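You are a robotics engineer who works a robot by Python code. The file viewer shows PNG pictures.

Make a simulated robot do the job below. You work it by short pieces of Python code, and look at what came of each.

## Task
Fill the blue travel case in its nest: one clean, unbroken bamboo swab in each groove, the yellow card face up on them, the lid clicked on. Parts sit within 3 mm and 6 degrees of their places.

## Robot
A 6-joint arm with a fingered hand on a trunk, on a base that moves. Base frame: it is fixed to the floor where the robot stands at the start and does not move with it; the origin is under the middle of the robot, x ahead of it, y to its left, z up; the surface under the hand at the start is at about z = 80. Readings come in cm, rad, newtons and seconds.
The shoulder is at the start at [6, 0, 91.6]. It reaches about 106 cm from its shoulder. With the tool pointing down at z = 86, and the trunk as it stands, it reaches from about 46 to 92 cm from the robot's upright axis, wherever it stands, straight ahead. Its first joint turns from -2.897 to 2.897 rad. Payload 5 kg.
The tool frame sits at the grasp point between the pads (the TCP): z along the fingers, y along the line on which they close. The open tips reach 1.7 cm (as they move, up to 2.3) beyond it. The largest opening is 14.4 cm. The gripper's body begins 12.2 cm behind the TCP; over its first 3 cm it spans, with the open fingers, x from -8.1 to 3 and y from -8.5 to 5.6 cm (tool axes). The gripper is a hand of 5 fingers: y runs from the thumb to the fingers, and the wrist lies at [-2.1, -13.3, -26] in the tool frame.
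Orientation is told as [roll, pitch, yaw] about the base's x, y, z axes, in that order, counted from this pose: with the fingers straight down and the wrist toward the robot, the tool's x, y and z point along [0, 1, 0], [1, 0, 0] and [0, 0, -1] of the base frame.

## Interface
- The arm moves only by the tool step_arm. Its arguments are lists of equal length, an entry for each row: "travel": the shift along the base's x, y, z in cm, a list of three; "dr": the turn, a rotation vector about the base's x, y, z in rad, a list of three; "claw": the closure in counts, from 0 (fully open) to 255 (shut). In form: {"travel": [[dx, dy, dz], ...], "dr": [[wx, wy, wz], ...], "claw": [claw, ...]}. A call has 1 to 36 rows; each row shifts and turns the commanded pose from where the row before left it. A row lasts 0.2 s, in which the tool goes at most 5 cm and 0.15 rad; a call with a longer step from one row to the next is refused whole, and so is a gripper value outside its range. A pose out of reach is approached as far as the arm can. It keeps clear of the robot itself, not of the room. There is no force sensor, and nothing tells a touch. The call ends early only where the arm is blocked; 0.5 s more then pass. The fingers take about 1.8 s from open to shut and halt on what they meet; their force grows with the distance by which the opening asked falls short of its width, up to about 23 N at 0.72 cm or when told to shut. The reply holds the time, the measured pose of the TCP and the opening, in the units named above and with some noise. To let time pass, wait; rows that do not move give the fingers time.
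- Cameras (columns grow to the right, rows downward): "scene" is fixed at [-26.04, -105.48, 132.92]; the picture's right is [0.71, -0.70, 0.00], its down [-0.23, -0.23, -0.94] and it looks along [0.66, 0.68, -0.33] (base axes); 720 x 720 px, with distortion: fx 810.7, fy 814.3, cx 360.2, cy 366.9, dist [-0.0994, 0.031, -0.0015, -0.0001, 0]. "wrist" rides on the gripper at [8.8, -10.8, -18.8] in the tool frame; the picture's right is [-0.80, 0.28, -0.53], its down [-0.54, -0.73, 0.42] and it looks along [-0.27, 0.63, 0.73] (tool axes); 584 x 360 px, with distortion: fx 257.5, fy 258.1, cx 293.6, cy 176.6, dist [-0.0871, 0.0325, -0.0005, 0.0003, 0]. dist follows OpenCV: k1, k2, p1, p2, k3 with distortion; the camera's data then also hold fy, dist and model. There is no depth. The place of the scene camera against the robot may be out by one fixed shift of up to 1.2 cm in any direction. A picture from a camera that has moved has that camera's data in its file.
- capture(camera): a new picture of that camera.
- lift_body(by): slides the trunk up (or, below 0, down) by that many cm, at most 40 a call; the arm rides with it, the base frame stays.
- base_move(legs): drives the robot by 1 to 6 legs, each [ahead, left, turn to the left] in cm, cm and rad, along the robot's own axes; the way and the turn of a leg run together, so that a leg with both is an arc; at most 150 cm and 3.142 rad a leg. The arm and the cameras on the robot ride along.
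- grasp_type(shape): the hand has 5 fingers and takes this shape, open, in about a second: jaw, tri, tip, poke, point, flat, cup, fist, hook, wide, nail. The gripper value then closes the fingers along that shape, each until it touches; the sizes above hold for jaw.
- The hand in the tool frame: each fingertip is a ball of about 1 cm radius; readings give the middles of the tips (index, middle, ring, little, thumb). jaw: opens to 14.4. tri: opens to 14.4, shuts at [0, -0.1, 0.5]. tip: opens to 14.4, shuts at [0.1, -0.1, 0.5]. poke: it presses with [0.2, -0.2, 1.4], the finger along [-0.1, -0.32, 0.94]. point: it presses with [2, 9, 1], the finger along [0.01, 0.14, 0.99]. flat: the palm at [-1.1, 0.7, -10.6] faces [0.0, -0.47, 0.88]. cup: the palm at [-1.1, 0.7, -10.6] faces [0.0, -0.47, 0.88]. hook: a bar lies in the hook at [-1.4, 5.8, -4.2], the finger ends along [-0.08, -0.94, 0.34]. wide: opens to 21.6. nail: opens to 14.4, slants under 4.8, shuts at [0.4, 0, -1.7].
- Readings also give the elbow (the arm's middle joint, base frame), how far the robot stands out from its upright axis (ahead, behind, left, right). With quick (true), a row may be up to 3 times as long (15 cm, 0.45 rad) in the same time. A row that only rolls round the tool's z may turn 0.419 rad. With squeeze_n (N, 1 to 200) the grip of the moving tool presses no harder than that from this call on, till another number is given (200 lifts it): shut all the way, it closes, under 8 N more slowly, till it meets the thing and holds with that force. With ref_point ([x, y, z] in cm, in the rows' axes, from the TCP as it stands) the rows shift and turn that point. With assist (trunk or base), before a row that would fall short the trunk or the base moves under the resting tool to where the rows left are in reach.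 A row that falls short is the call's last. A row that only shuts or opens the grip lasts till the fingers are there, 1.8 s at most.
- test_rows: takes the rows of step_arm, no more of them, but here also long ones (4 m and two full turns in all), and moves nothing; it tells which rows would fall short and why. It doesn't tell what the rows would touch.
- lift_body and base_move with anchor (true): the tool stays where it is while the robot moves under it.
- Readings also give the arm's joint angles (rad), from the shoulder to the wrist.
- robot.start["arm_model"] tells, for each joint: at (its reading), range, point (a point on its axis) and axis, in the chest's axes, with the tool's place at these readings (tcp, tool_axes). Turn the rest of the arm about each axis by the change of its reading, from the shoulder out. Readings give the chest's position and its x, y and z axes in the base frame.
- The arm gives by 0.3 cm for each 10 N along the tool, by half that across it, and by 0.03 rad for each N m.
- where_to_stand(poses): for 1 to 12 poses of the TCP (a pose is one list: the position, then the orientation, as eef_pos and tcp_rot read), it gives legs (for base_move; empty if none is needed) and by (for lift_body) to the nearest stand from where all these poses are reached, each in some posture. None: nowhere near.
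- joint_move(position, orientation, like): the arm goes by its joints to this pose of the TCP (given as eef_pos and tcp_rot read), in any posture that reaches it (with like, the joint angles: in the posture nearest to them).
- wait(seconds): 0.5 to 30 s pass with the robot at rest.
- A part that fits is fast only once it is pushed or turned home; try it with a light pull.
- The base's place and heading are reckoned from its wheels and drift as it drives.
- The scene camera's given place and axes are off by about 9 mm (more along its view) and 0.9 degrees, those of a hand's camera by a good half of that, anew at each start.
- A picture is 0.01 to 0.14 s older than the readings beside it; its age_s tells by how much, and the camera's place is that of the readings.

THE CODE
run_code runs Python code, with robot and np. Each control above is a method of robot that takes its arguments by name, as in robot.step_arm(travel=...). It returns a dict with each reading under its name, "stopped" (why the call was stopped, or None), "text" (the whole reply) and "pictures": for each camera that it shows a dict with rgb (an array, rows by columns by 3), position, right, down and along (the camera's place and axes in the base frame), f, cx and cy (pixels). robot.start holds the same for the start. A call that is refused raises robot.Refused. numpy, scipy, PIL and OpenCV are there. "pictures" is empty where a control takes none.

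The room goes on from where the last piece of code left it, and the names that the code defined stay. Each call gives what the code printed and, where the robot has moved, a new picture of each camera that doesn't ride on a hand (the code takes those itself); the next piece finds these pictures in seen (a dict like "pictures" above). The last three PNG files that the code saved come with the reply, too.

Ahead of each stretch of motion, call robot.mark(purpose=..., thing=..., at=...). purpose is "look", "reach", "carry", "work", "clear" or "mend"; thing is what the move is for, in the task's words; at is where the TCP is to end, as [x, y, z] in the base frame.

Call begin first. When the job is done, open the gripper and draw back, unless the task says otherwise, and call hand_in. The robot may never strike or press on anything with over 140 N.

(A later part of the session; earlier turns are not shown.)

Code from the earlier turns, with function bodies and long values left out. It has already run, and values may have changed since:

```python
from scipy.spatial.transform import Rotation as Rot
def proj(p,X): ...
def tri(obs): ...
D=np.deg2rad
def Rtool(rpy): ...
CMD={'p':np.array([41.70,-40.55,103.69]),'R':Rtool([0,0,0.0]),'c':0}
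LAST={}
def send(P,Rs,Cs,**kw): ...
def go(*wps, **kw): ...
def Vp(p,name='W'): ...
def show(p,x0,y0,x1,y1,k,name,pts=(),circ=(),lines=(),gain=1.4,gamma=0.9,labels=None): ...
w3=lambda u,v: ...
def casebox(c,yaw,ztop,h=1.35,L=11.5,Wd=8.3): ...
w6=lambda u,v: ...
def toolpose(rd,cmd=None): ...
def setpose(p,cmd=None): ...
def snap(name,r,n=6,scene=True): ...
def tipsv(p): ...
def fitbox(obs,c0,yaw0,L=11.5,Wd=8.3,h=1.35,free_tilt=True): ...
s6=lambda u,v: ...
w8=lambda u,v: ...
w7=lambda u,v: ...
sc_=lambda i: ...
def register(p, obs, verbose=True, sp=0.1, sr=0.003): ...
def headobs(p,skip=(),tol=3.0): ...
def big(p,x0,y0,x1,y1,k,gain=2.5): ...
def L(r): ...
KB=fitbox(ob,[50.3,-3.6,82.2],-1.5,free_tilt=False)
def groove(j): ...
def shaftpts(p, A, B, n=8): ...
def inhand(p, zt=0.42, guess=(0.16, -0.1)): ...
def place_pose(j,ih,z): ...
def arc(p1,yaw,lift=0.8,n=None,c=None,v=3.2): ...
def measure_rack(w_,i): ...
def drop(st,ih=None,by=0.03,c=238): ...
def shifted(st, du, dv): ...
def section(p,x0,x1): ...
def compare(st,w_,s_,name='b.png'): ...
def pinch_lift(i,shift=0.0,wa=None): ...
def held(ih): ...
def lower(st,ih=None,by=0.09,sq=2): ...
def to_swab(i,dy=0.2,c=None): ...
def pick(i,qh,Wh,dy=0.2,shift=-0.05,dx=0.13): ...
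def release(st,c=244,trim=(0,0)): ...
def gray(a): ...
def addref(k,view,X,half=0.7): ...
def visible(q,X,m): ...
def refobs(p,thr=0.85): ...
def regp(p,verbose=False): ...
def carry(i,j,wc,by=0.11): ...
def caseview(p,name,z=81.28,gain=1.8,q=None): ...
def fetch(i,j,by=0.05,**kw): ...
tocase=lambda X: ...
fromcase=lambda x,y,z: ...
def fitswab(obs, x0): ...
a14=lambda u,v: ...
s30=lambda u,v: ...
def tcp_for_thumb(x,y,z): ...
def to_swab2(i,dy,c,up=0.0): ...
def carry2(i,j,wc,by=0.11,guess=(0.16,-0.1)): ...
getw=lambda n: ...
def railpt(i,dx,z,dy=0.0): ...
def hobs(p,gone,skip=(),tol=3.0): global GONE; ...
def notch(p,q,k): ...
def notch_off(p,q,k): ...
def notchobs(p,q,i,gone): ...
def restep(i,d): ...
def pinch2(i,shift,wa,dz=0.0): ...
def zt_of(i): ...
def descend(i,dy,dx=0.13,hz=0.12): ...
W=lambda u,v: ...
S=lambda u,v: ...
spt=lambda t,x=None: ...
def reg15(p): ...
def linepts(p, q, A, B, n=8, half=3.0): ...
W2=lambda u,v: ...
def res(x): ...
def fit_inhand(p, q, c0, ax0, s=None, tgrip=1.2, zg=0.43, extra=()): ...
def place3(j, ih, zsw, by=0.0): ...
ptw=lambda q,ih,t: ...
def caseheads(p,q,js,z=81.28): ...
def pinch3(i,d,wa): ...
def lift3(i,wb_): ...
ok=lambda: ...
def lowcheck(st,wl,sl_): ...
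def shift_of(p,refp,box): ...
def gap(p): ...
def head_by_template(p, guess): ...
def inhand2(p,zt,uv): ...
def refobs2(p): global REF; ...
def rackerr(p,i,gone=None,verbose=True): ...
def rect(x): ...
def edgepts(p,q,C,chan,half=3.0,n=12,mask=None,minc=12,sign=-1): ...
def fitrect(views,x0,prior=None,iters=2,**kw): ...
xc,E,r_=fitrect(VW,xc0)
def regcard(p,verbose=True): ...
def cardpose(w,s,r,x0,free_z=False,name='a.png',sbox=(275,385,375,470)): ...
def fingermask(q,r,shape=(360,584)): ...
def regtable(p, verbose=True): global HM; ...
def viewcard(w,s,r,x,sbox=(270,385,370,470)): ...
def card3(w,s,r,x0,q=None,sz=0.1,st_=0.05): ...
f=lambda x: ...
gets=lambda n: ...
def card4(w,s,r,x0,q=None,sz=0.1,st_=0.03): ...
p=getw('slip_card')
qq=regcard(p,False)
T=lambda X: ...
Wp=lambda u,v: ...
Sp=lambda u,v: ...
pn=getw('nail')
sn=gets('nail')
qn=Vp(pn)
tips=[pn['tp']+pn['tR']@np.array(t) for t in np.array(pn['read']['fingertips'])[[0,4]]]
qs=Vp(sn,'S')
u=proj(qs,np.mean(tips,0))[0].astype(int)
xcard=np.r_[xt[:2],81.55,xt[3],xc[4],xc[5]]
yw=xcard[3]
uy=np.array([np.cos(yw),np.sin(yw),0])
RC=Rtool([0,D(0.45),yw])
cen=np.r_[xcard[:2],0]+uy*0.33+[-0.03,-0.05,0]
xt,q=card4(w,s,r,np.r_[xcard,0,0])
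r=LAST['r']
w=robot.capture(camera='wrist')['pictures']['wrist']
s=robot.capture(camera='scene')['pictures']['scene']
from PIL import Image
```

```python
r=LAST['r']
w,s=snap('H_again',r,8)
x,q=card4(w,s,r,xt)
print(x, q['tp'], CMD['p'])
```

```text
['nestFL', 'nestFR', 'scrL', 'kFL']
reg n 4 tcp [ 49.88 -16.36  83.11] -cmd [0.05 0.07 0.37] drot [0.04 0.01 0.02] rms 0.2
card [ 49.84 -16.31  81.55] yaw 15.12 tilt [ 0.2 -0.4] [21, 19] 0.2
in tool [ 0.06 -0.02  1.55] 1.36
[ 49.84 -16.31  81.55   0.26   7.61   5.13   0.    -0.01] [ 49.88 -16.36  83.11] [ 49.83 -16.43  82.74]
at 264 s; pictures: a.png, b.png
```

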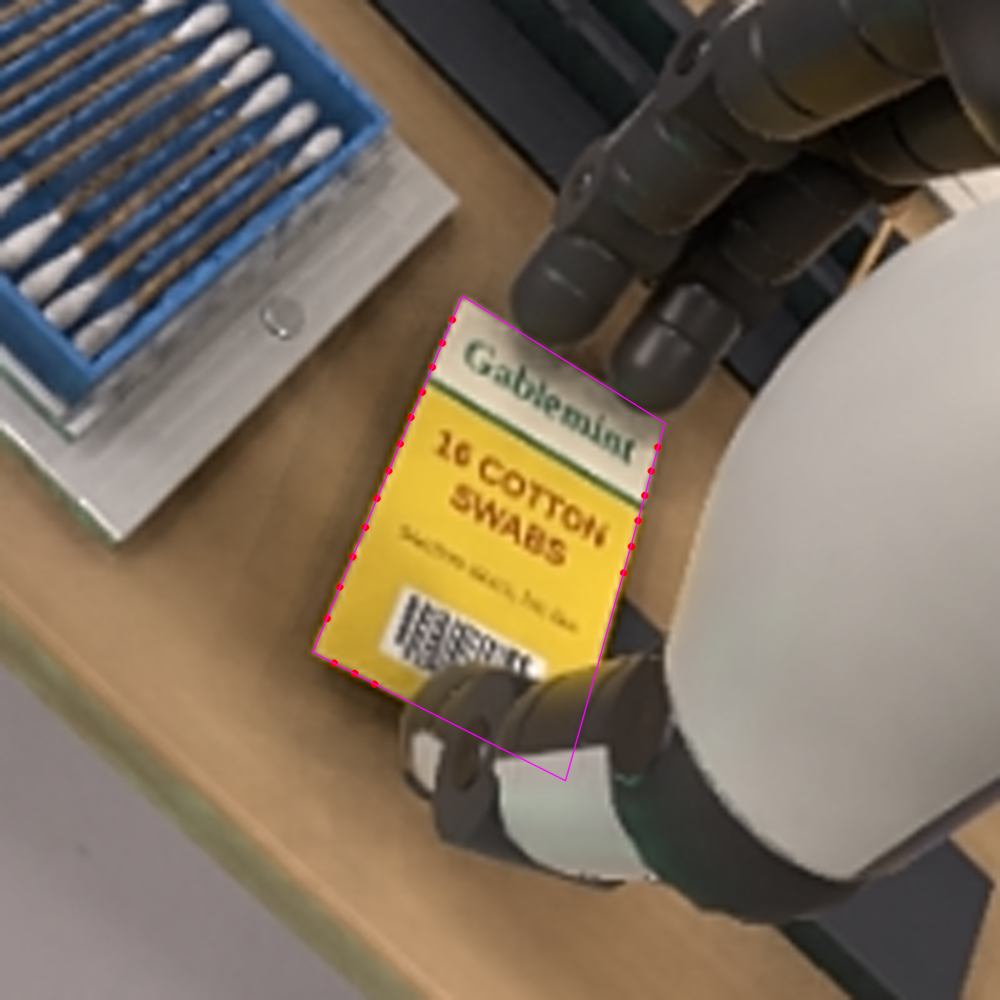

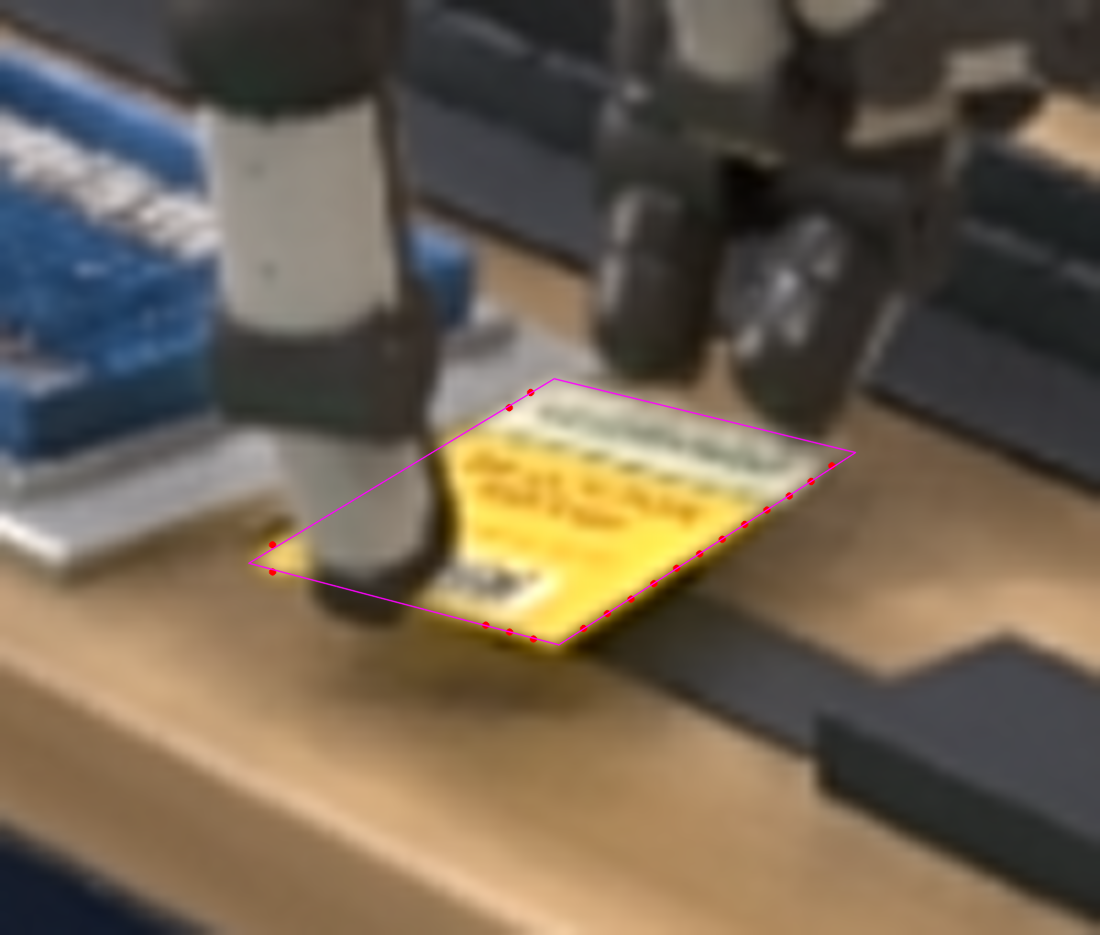

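```python
ua=np.array([np.cos(x[3]),np.sin(x[3]),0])
p1=CMD['p']+0.30*ua+[0,0,-0.03]; p2=p1+[0,0,-0.12]
robot.mark(purpose='reach',thing='yellow card',at=[float(v) for v in p2])
r=go(dict(p=p1,n=1),dict(p=p2,n=1),dict(n=1))
w,s=snap('H_low',r,8)
x,q=card4(w,s,r,x)
print(r['fingertips'])
```

```text
t 264.7 pos [49.99, -16.33, 82.89] rot [0.002, 0.006, 0.239] w 6.15 stop None | cmd [ 50.12 -16.35  82.59] [0.0, 0.008, 0.241]
['nestFL', 'nestFR', 'scrL', 'kFL']
reg n 4 tcp [ 50.14 -16.32  82.91] -cmd [0.02 0.03 0.32] drot [ 0.04  0.   -0.04] rms 0.18
card [ 49.78 -16.32  81.58] yaw 14.75 tilt [ 0.1 -1.1] [21, 19] 0.23
in tool [ 0.08 -0.34  1.33] 1.12
[[1.32, 3.99, 0.48], [-1.21, 4.12, 0.51], [-3.39, -0.97, -7.78], [-5.19, -1.06, -8.82], [0.06, -4.16, 0.46]]
at 265 s; pictures: scene, a.png, b.png
```

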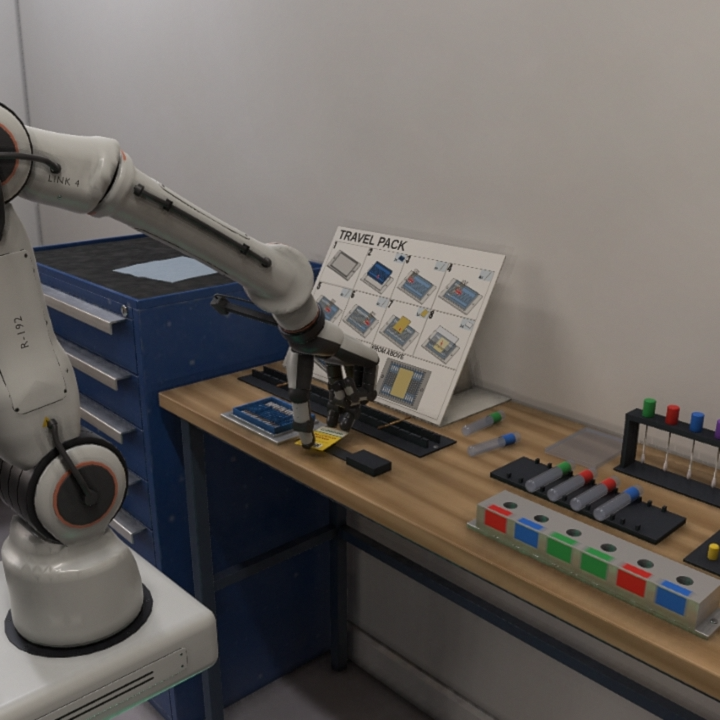

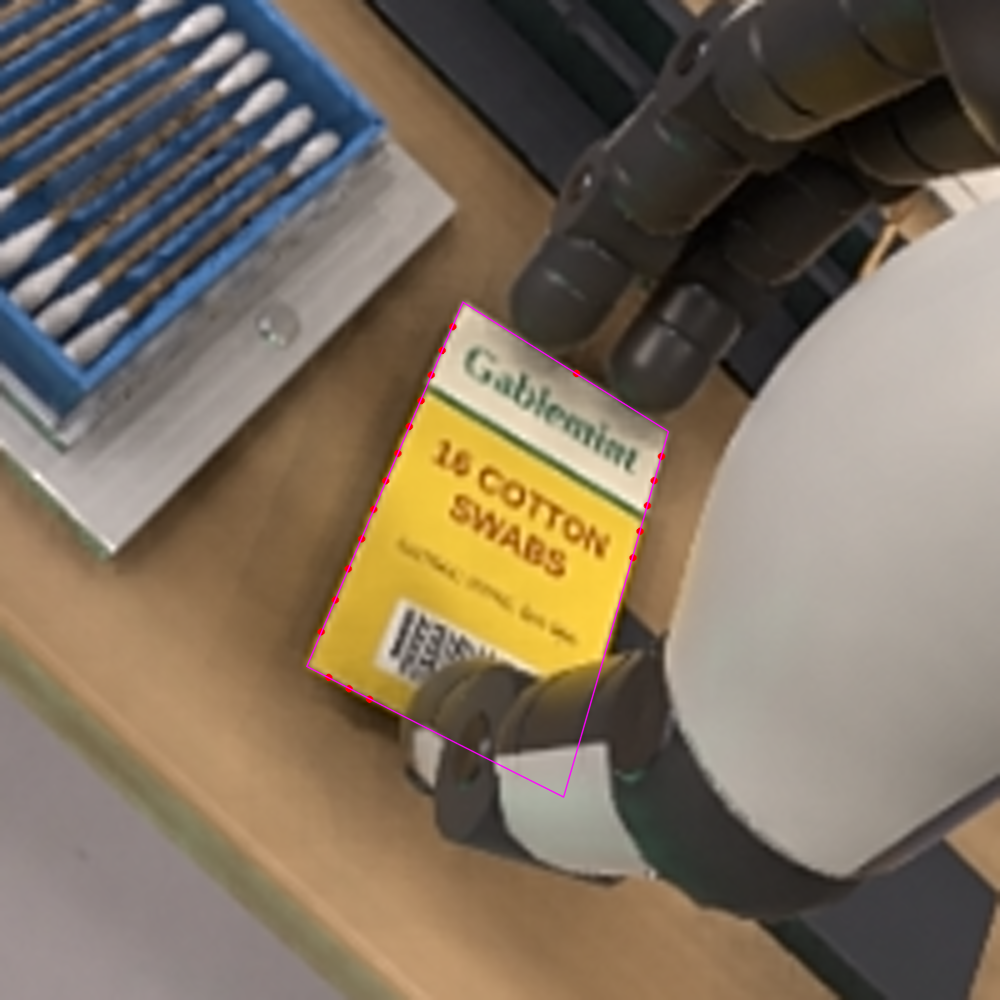

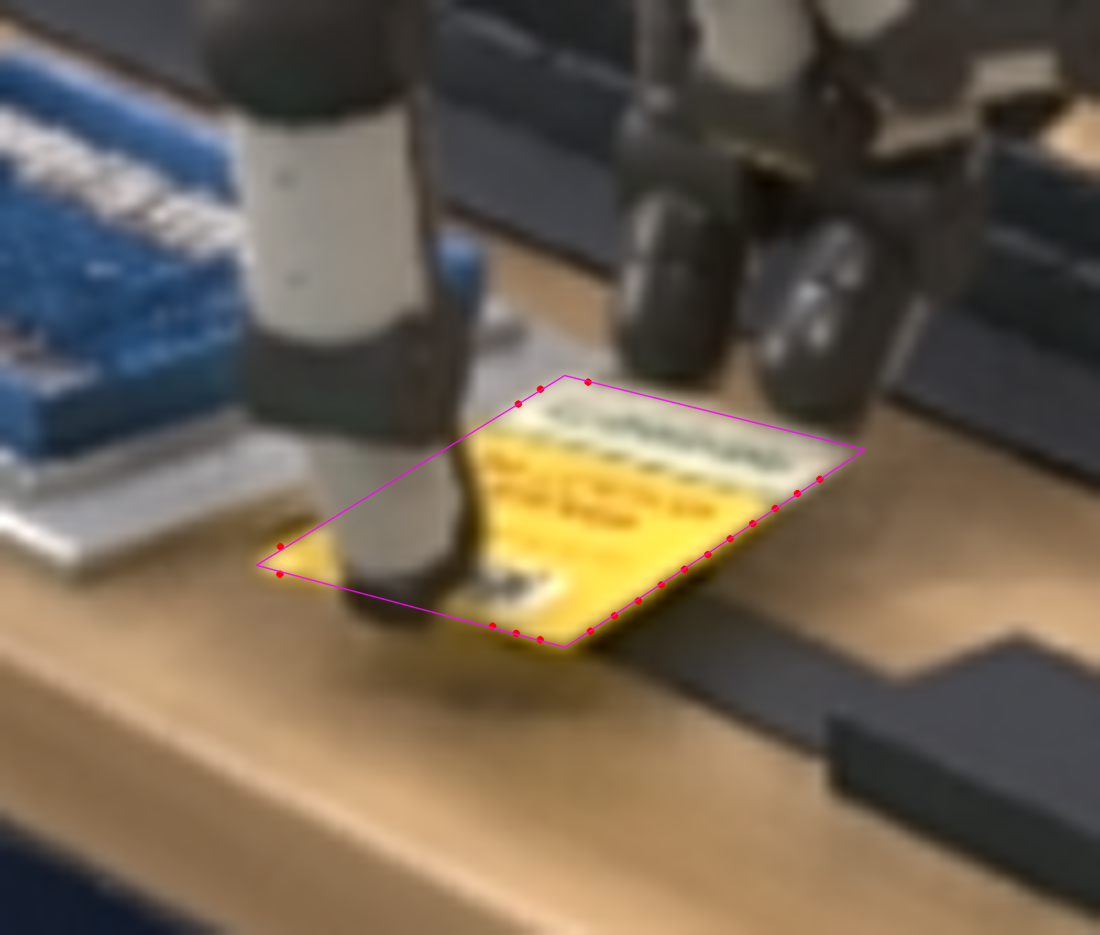

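```python
p1=CMD['p']+[0,0,0.04]
r=go(dict(p=p1,c=160,n=1),dict(c=172,n=1),dict(c=185,n=1),dict(n=2),squeeze_n=8)
w,s=snap('H_close',r,8)
x1,q=card4(w,s,r,x)
print(r['fingertips'])
```

```text
t 266.2 pos [49.97, -16.33, 83.03] rot [0.002, 0.004, 0.239] w 5.24 stop None | cmd [ 50.12 -16.35  82.63] [0.0, 0.008, 0.241]
['nestFL', 'nestFR', 'scrL', 'kFL']
reg n 4 tcp [ 50.15 -16.28  82.95] -cmd [0.02 0.08 0.32] drot [ 0.02  0.   -0.01] rms 0.18
card [ 50.02 -16.22  81.57] yaw 14.39 tilt [ 0.4 -0.1] [22, 20] 0.23
in tool [ 0.08 -0.1   1.38] 0.67
[[1.21, 3.52, 0.45], [-1.23, 3.81, 0.49], [-3.55, -0.92, -9.15], [-5.15, -0.86, -9.98], [0.0, -3.63, 0.33]]
at 266 s; pictures: scene, a.png, b.png
```

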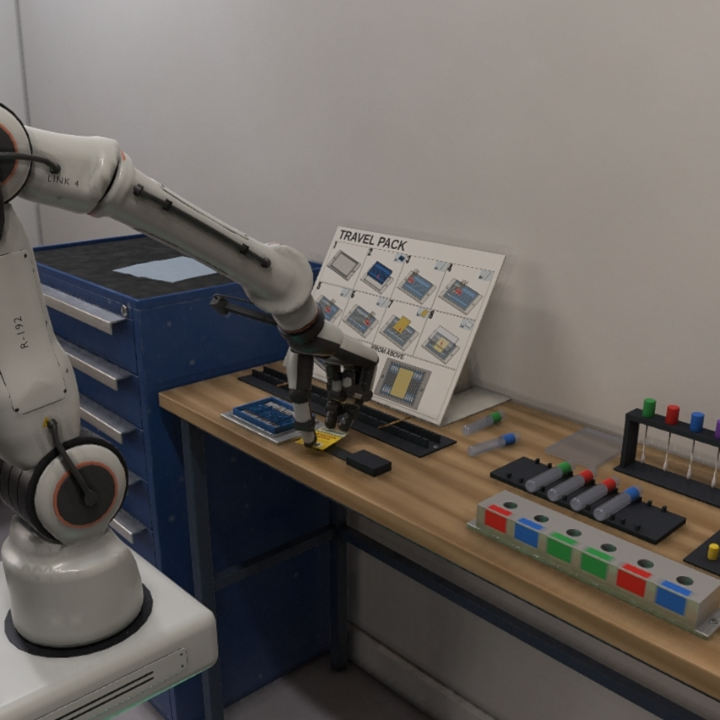

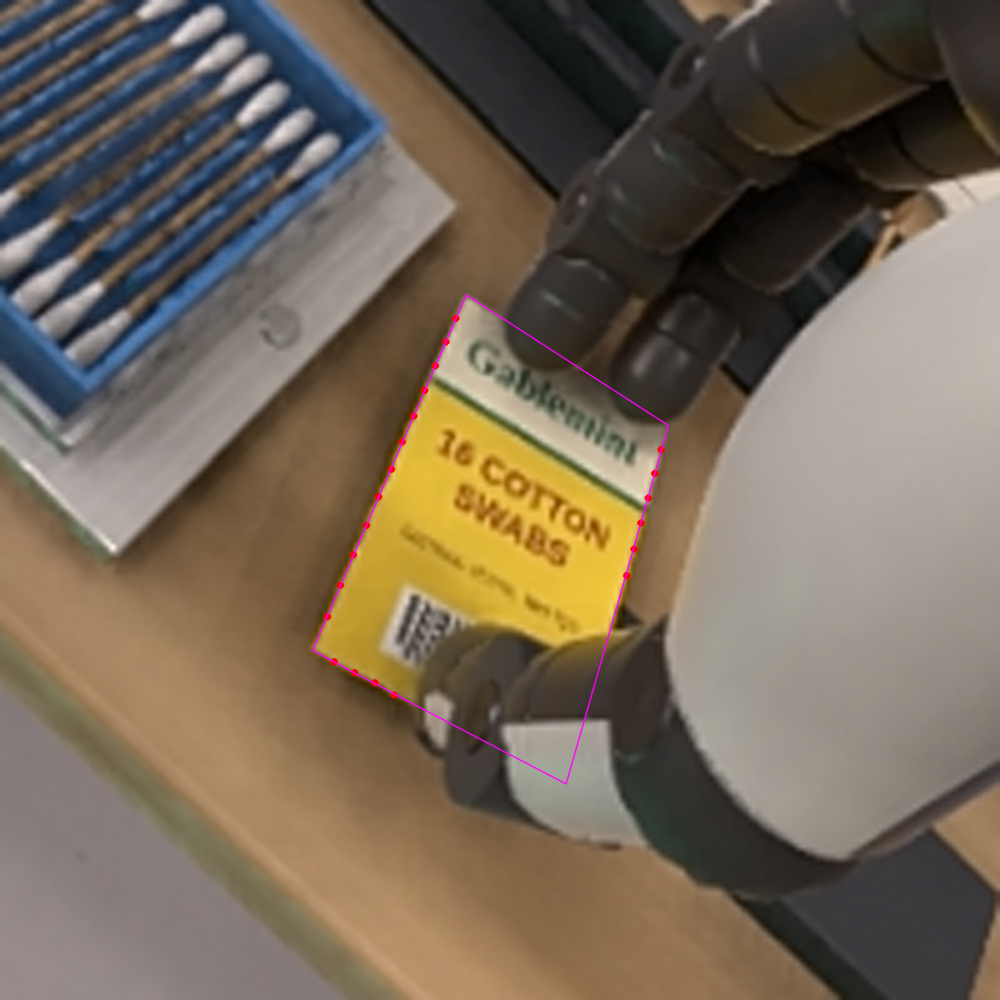

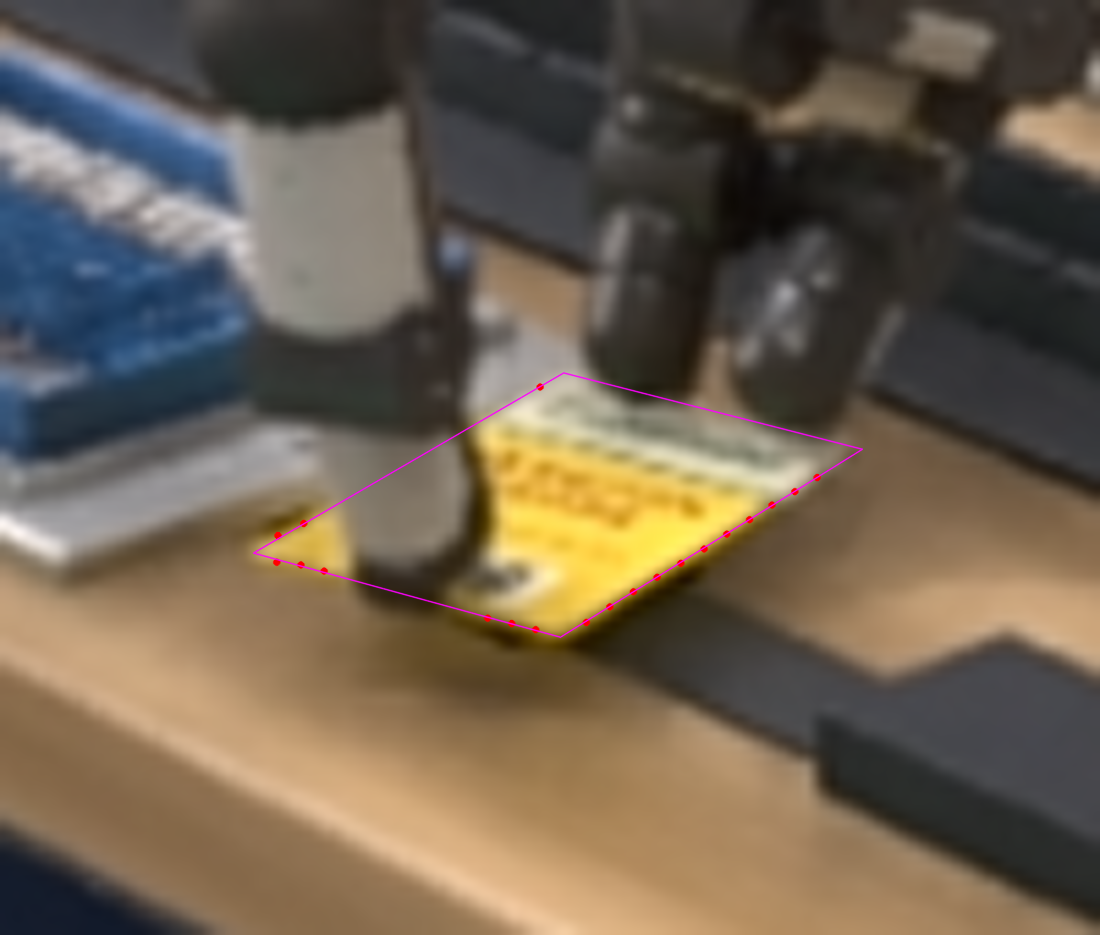

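```python
piv=CMD['p']+CMD['R']@np.array([0,3.7,1.4])
dR=Rot.from_rotvec(CMD['R'][:,0]*D(0.7)).as_matrix()
p1=piv+dR@(CMD['p']-piv); R1=dR@CMD['R']
print(p1-CMD['p'], (R1@np.array([0,-3.7,1.4])+p1)-(CMD['R']@np.array([0,-3.7,1.4])+CMD['p']))
r=go(dict(p=p1,R=R1,n=1),dict(n=1))
print(r['fingertips'])
w,s=snap('H_pitch',r,8)
x2,q=card4(w,s,r,x1)
```

```text
[0.02 0.   0.04] [0.   0.   0.09]
t 267.0 pos [50.12, -16.42, 82.99] rot [-0.003, 0.014, 0.237] w 5.24 stop None | cmd [ 50.14 -16.35  82.67] [-0.0, 0.02, 0.241]
[[1.21, 3.52, 0.45], [-1.23, 3.81, 0.49], [-3.47, -0.57, -9.33], [-5.27, -0.68, -9.97], [0.0, -3.63, 0.33]]
['nestFL', 'nestFR', 'scrL', 'kFL']
reg n 4 tcp [ 50.21 -16.29  82.95] -cmd [0.07 0.06 0.28] drot [0.02 0.04 0.02] rms 0.11
card [ 50.07 -16.23  81.6 ] yaw 14.34 tilt [0.3 0.7] [22, 19] 0.18
in tool [ 0.1  -0.1   1.35] 0.64
at 267 s; pictures: scene, a.png, b.png
```

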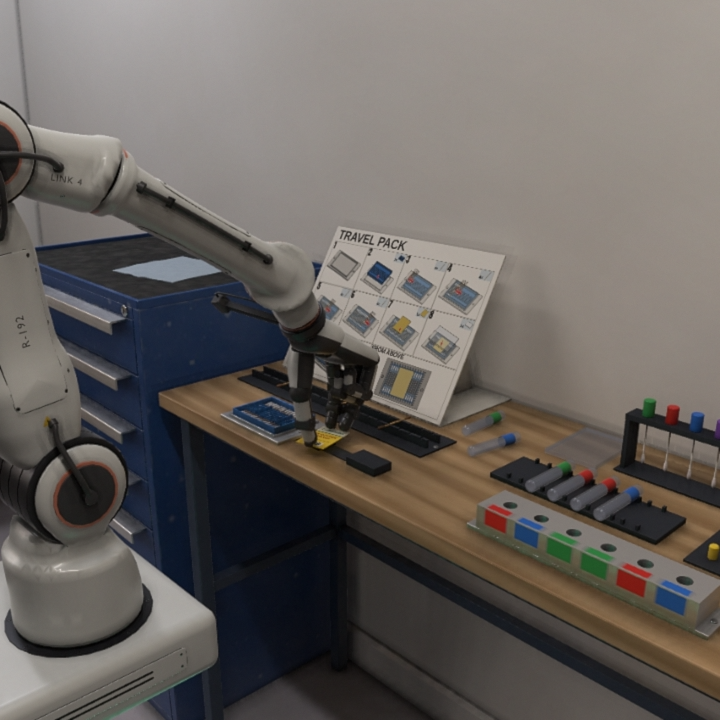

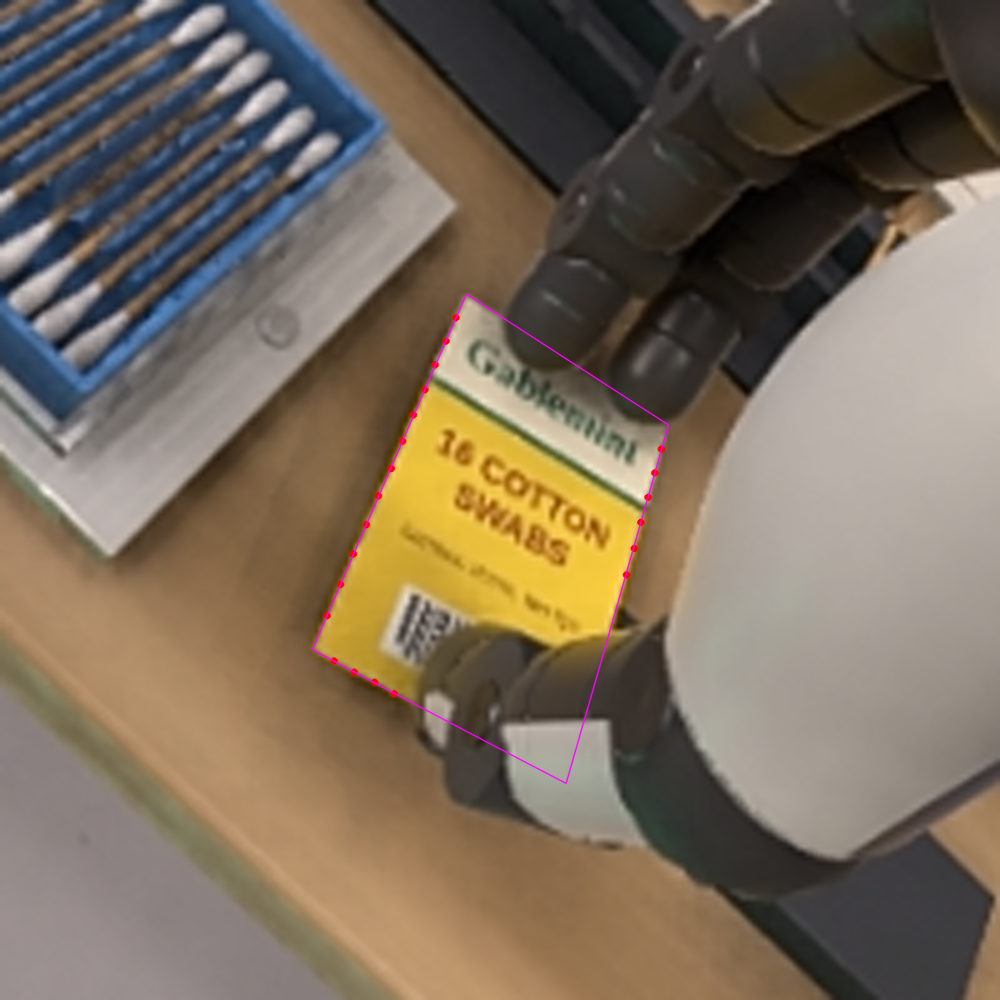

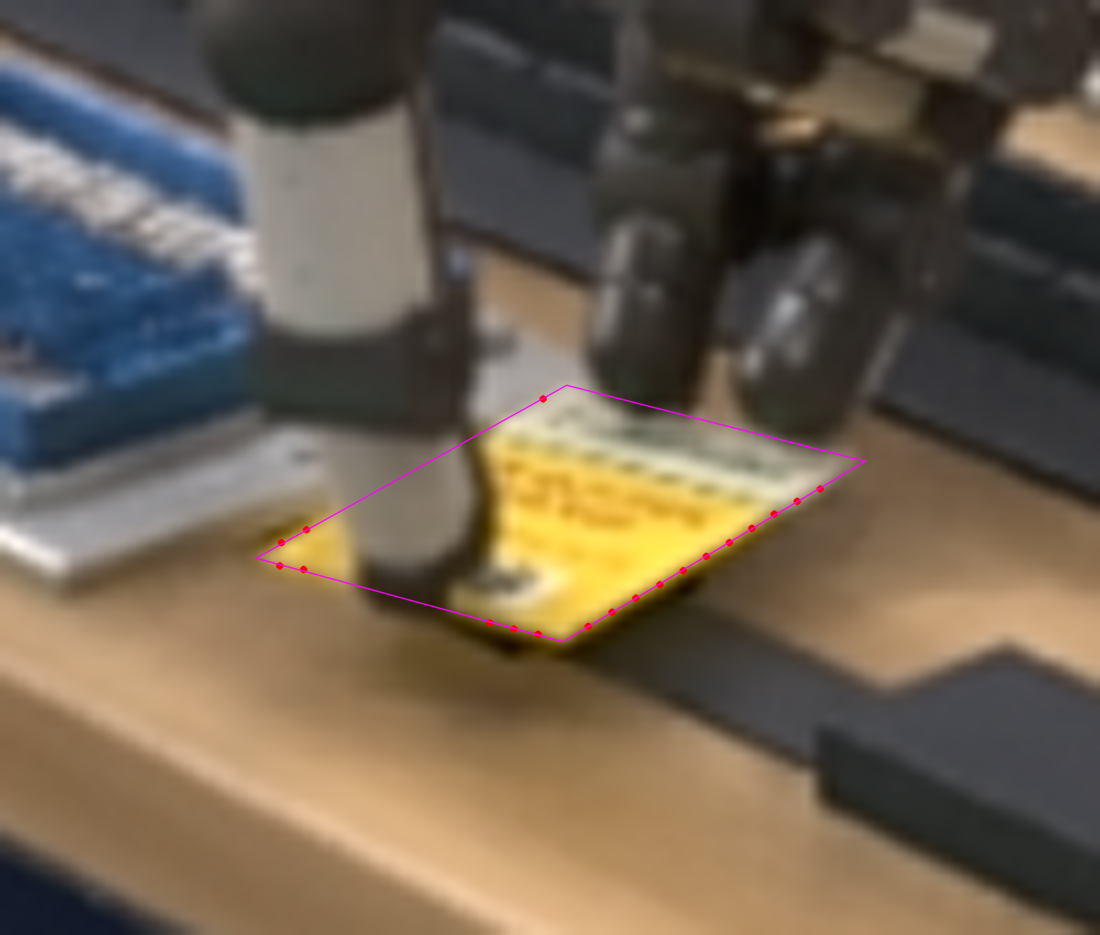

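```python
robot.mark(purpose='carry',thing='yellow card',at=[50.3,-3.6,83.6])
r=go(dict(p=CMD['p']+[0,0,0.6],n=2),dict(n=1))
print(r['fingertips'])
w,s=snap('H_lift',r,8)
x0=x2.copy(); x0[2]+=0.55
x3,q=card4(w,s,r,x0)
```

```text
t 267.8 pos [50.13, -16.43, 83.56] rot [-0.003, 0.016, 0.237] w 5.27 stop None | cmd [ 50.14 -16.35  83.27] [-0.0, 0.02, 0.241]
[[1.27, 3.56, 0.55], [-1.23, 3.81, 0.49], [-3.47, -0.57, -9.33], [-5.27, -0.68, -9.97], [0.0, -3.63, 0.33]]
['nestFL', 'nestFR', 'scrL', 'kFL', 'nestBL']
reg n 5 tcp [ 50.17 -16.35  83.52] -cmd [ 0.03 -0.    0.24] drot [ 0.01 -0.01  0.03] rms 0.16
card [ 50.05 -16.29  82.13] yaw 14.36 tilt [0.1 0.4] [22, 20] 0.24
in tool [ 0.09 -0.08  1.39] 0.64
at 268 s; pictures: scene, a.png, b.png
```

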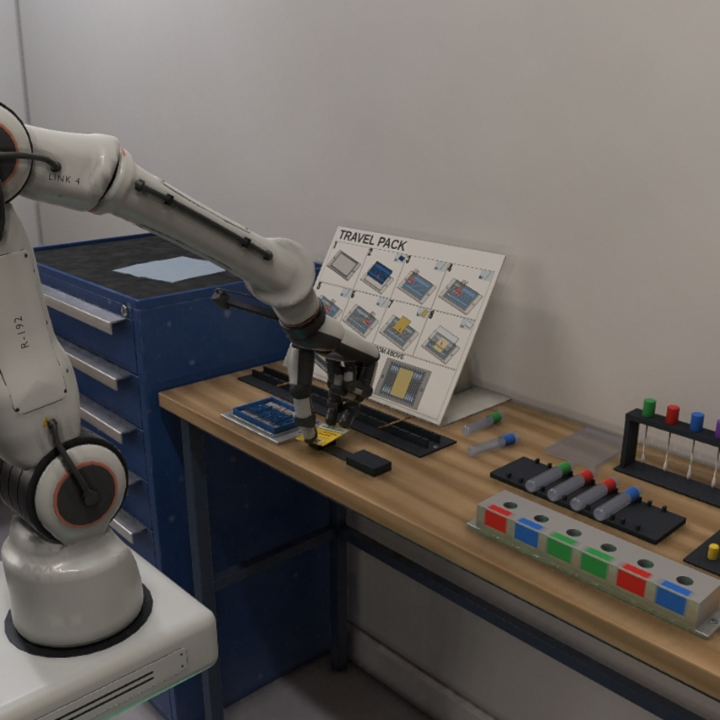

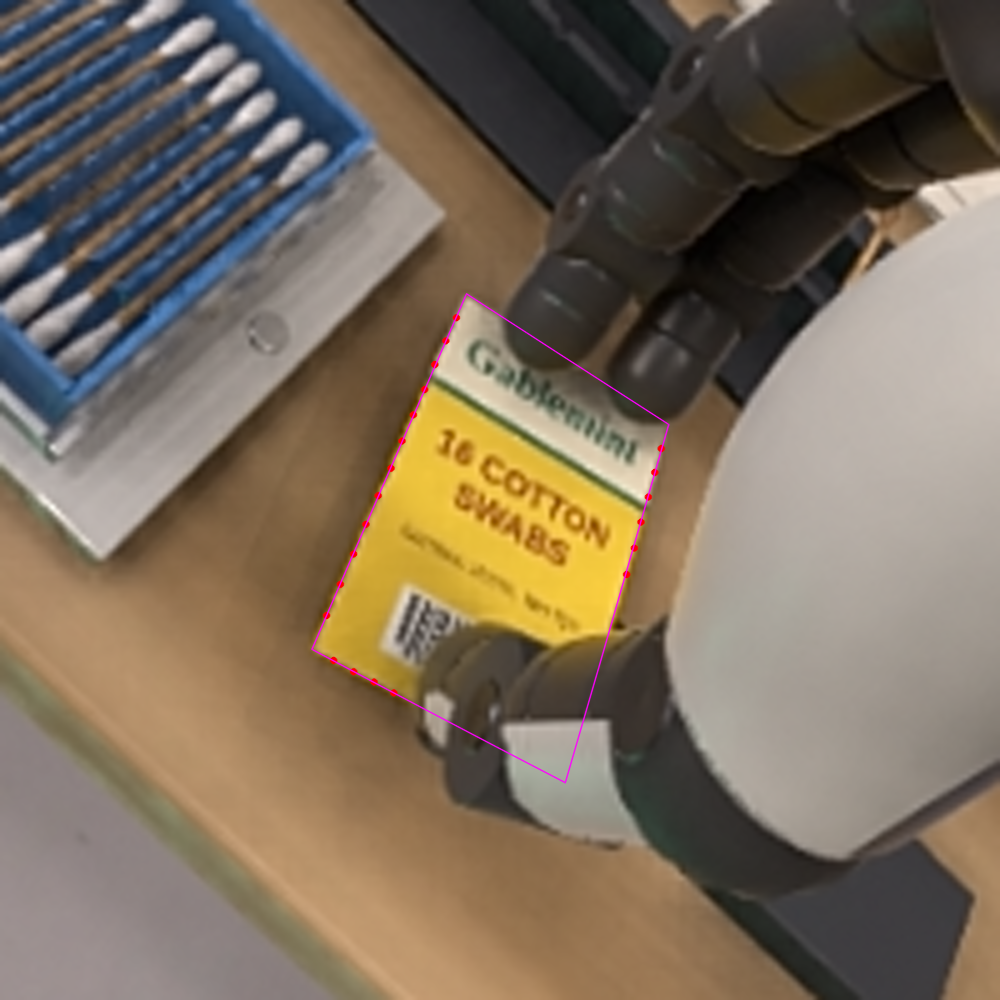

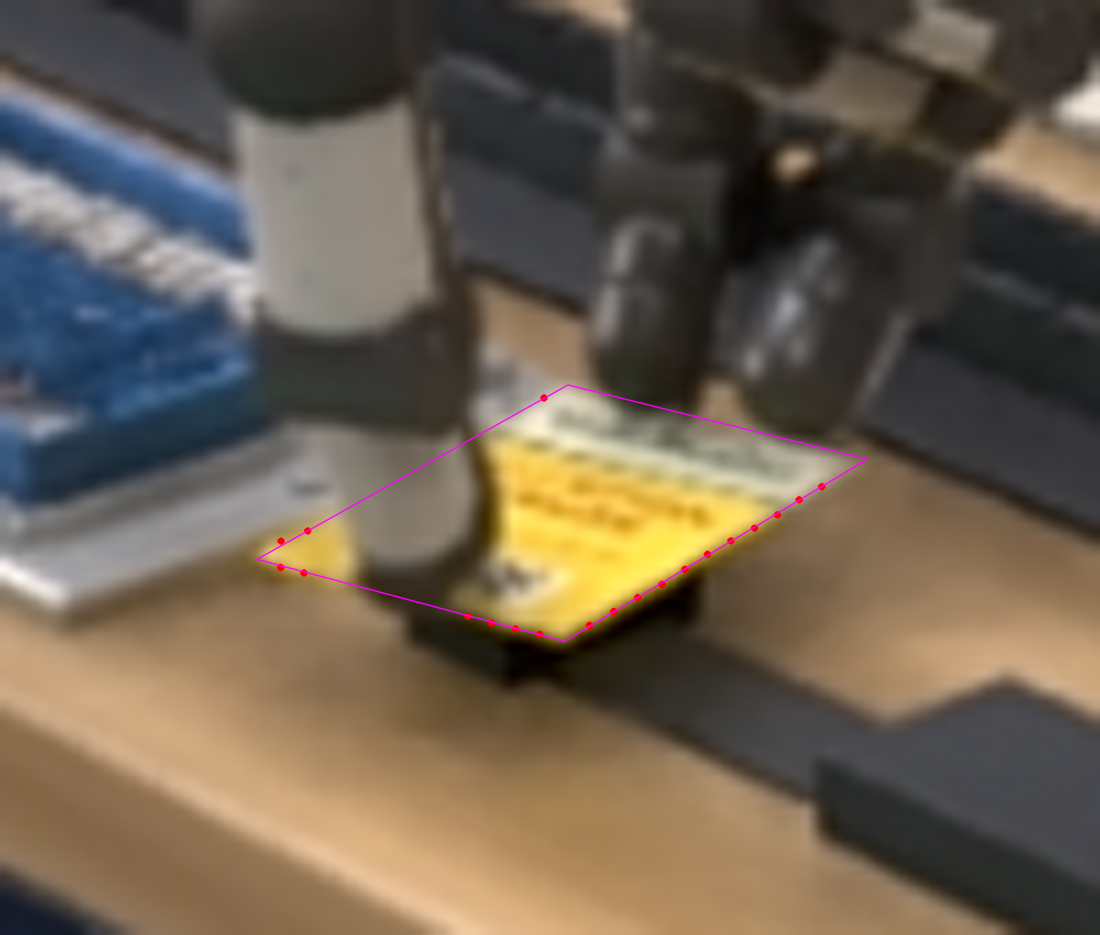

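```python
CT=(x3[:3]-q['tp'])@q['tR']; Rc_=Rtool([0,D(0.8),D(-1.87)])
pT=np.array([KB[0],KB[1],82.75])-Rc_@CT-np.array([0.03,0.03,0.30]); print(pT)
robot.mark(purpose='carry',thing='yellow card',at=[float(v) for v in pT])
p0=CMD['p'].copy(); Ra=CMD['R'].copy(); rv=Rot.from_matrix(Rc_@Ra.T).as_rotvec()
n=12;P=[];Rs=[]
for i in range(1,n+1):
    u=i/n; sm=3*u*u-2*u**3; sm=sm if u>0 else 0
    p=p0+(pT-p0)*sm; p[2]=p0[2]+(pT[2]-p0[2])*u+1.1*np.sin(np.pi*u)**0.8 if i<n else pT[2]
    P.append(p);Rs.append(Rot.from_rotvec(rv*sm).as_matrix()@Ra)
print(np.array(P).round(2))
r=send(P+[P[-1]],Rs+[Rs[-1]],[CMD['c']]*(n+1))
print(r['fingertips'])
w,s=snap('H_over',r,8)
q=regtable(w)
xe=x3.copy(); xe[:3]=q['tp']+q['tR']@CT; xe[3]=D(-1.31); xe[6:]=0
x4,q=card4(w,s,r,xe,q=q)
print('KB',KB)
```

```text
[50.28 -3.7  83.84]
[[ 50.14 -16.1   83.69]
 [ 50.15 -15.41  84.  ]
 [ 50.16 -14.37  84.25]
 [ 50.18 -13.07  84.44]
 [ 50.19 -11.59  84.58]
 [ 50.21 -10.02  84.66]
 [ 50.23  -8.46  84.67]
 [ 50.25  -6.98  84.63]
 [ 50.26  -5.67  84.53]
 [ 50.27  -4.63  84.38]
 [ 50.28  -3.95  84.16]
 [ 50.28  -3.7   83.84]]
t 270.8 pos [50.19, -3.76, 84.07] rot [0.0, 0.014, -0.033] w 5.27 stop None | cmd [50.28 -3.7  83.84] [0.0, 0.014, -0.033]
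[[1.27, 3.56, 0.55], [-1.23, 3.81, 0.49], [-3.47, -0.57, -9.33], [-5.27, -0.68, -9.97], [0.0, -3.63, 0.33]]
['nestFL', 'nestFR', 'nestBL', 'cFR']
reg n 4 tcp [50.33 -3.66 84.07] -cmd [0.05 0.03 0.23] drot [-0.19 -0.07 -0.01] rms 0.13
card [50.21 -3.56 82.76] yaw -1.0 tilt [0.3 0.3] [22, 18] 0.3
in tool [ 0.11 -0.12  1.32] 0.87
KB [50.22 -3.58 82.21 -0.02 -0.   -0.  ]
at 271 s; pictures: scene, a.png, b.png
```

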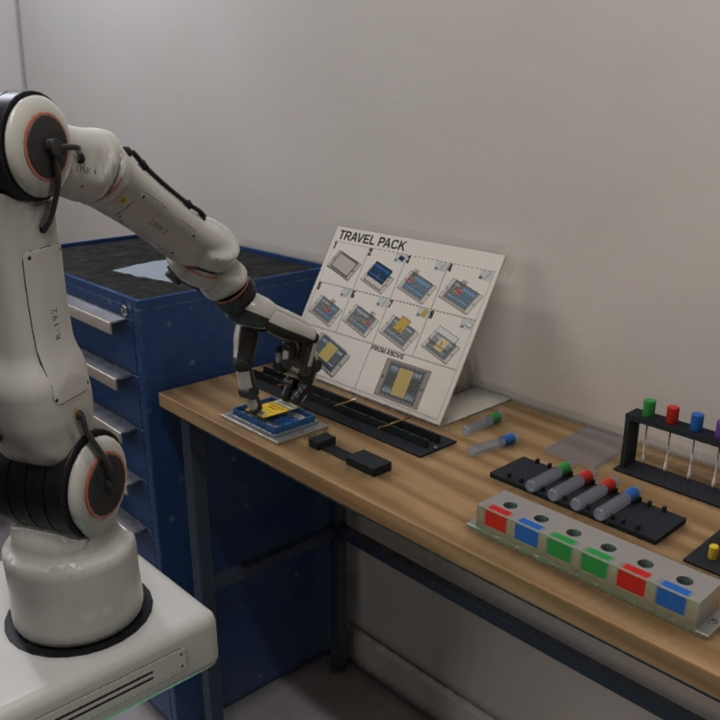

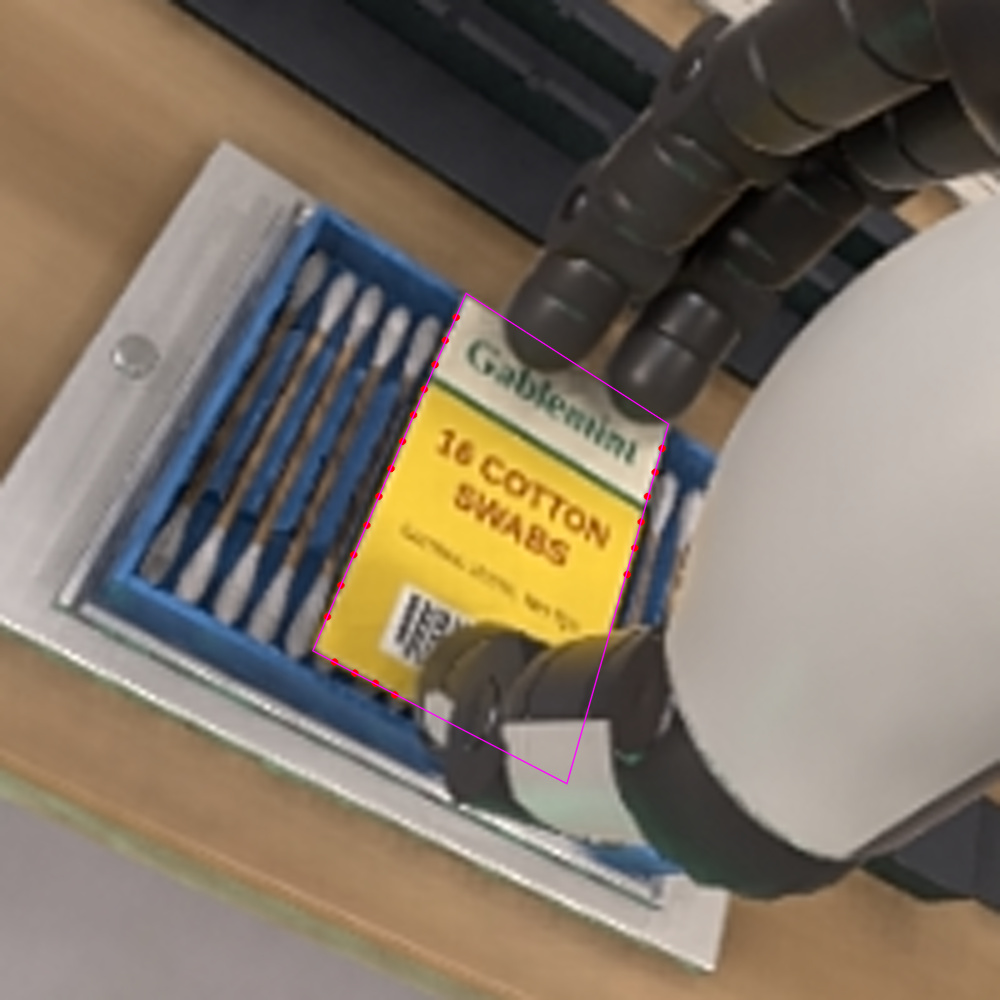

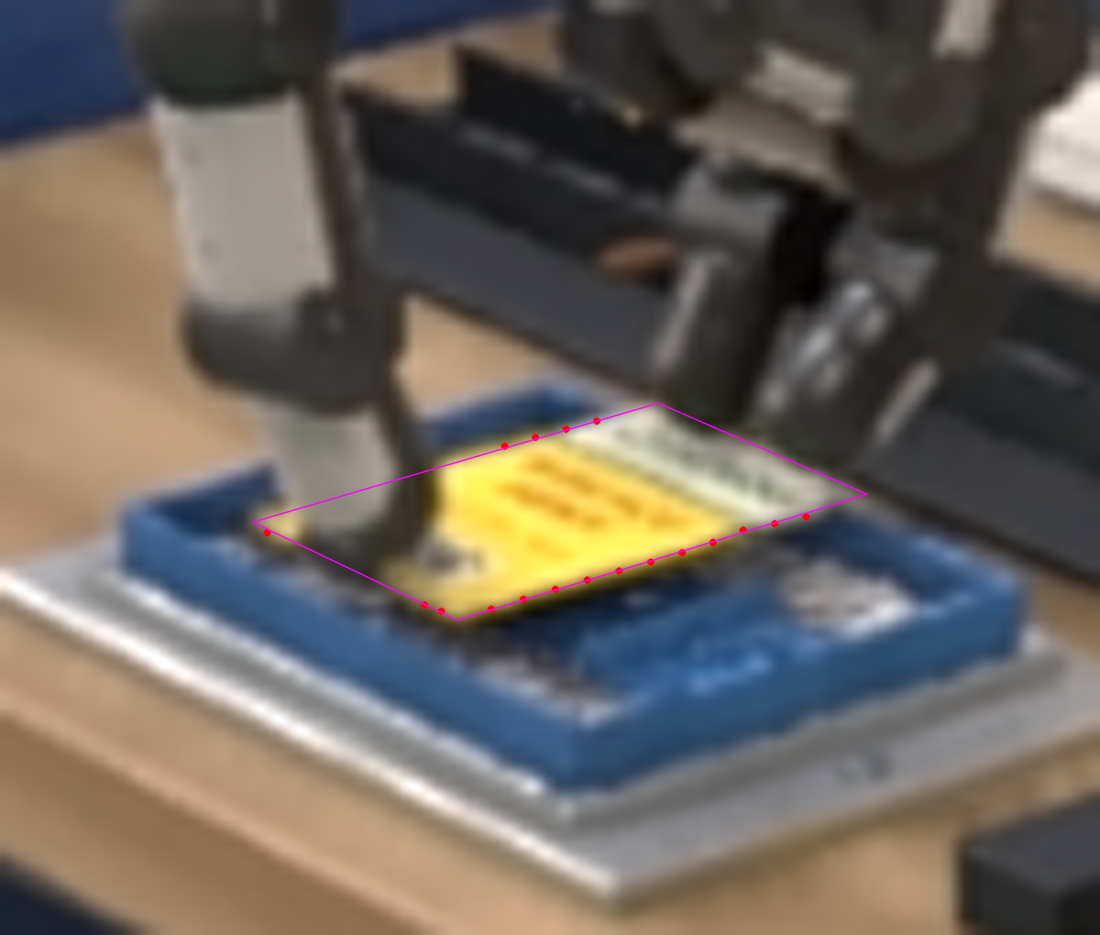

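```python
p1=CMD['p']+[0.0,-0.01,-0.33]; R1=Rtool([0,D(0.65),D(-2.1)])
r=go(dict(p=p1,R=R1,n=2),dict(n=1))
print(r['fingertips'])
w,s=snap('H_down',r,8)
q=regtable(w)
xe=x4.copy(); xe[:3]=q['tp']+q['tR']@CT; xe[3]=D(-1.31); xe[6:]=0
x5,q=card4(w,s,r,xe,q=q)
```

```text
t 271.6 pos [50.11, -3.78, 83.85] rot [0.0, 0.014, -0.033] w 5.27 stop None | cmd [50.28 -3.71 83.51] [0.0, 0.011, -0.037]
[[1.27, 3.56, 0.55], [-1.23, 3.81, 0.49], [-3.47, -0.57, -9.33], [-5.27, -0.68, -9.97], [0.0, -3.63, 0.33]]
['nestFL', 'nestFR', 'nestBL', 'cFR']
reg n 4 tcp [50.29 -3.63 83.74] -cmd [0.01 0.07 0.23] drot [-0.14 -0.02  0.06] rms 0.15
card [50.16 -3.53 82.44] yaw -1.25 tilt [0.5 0.1] [22, 18] 0.51
in tool [ 0.1  -0.12  1.3 ] 0.63
at 272 s; pictures: scene, a.png, b.png
```

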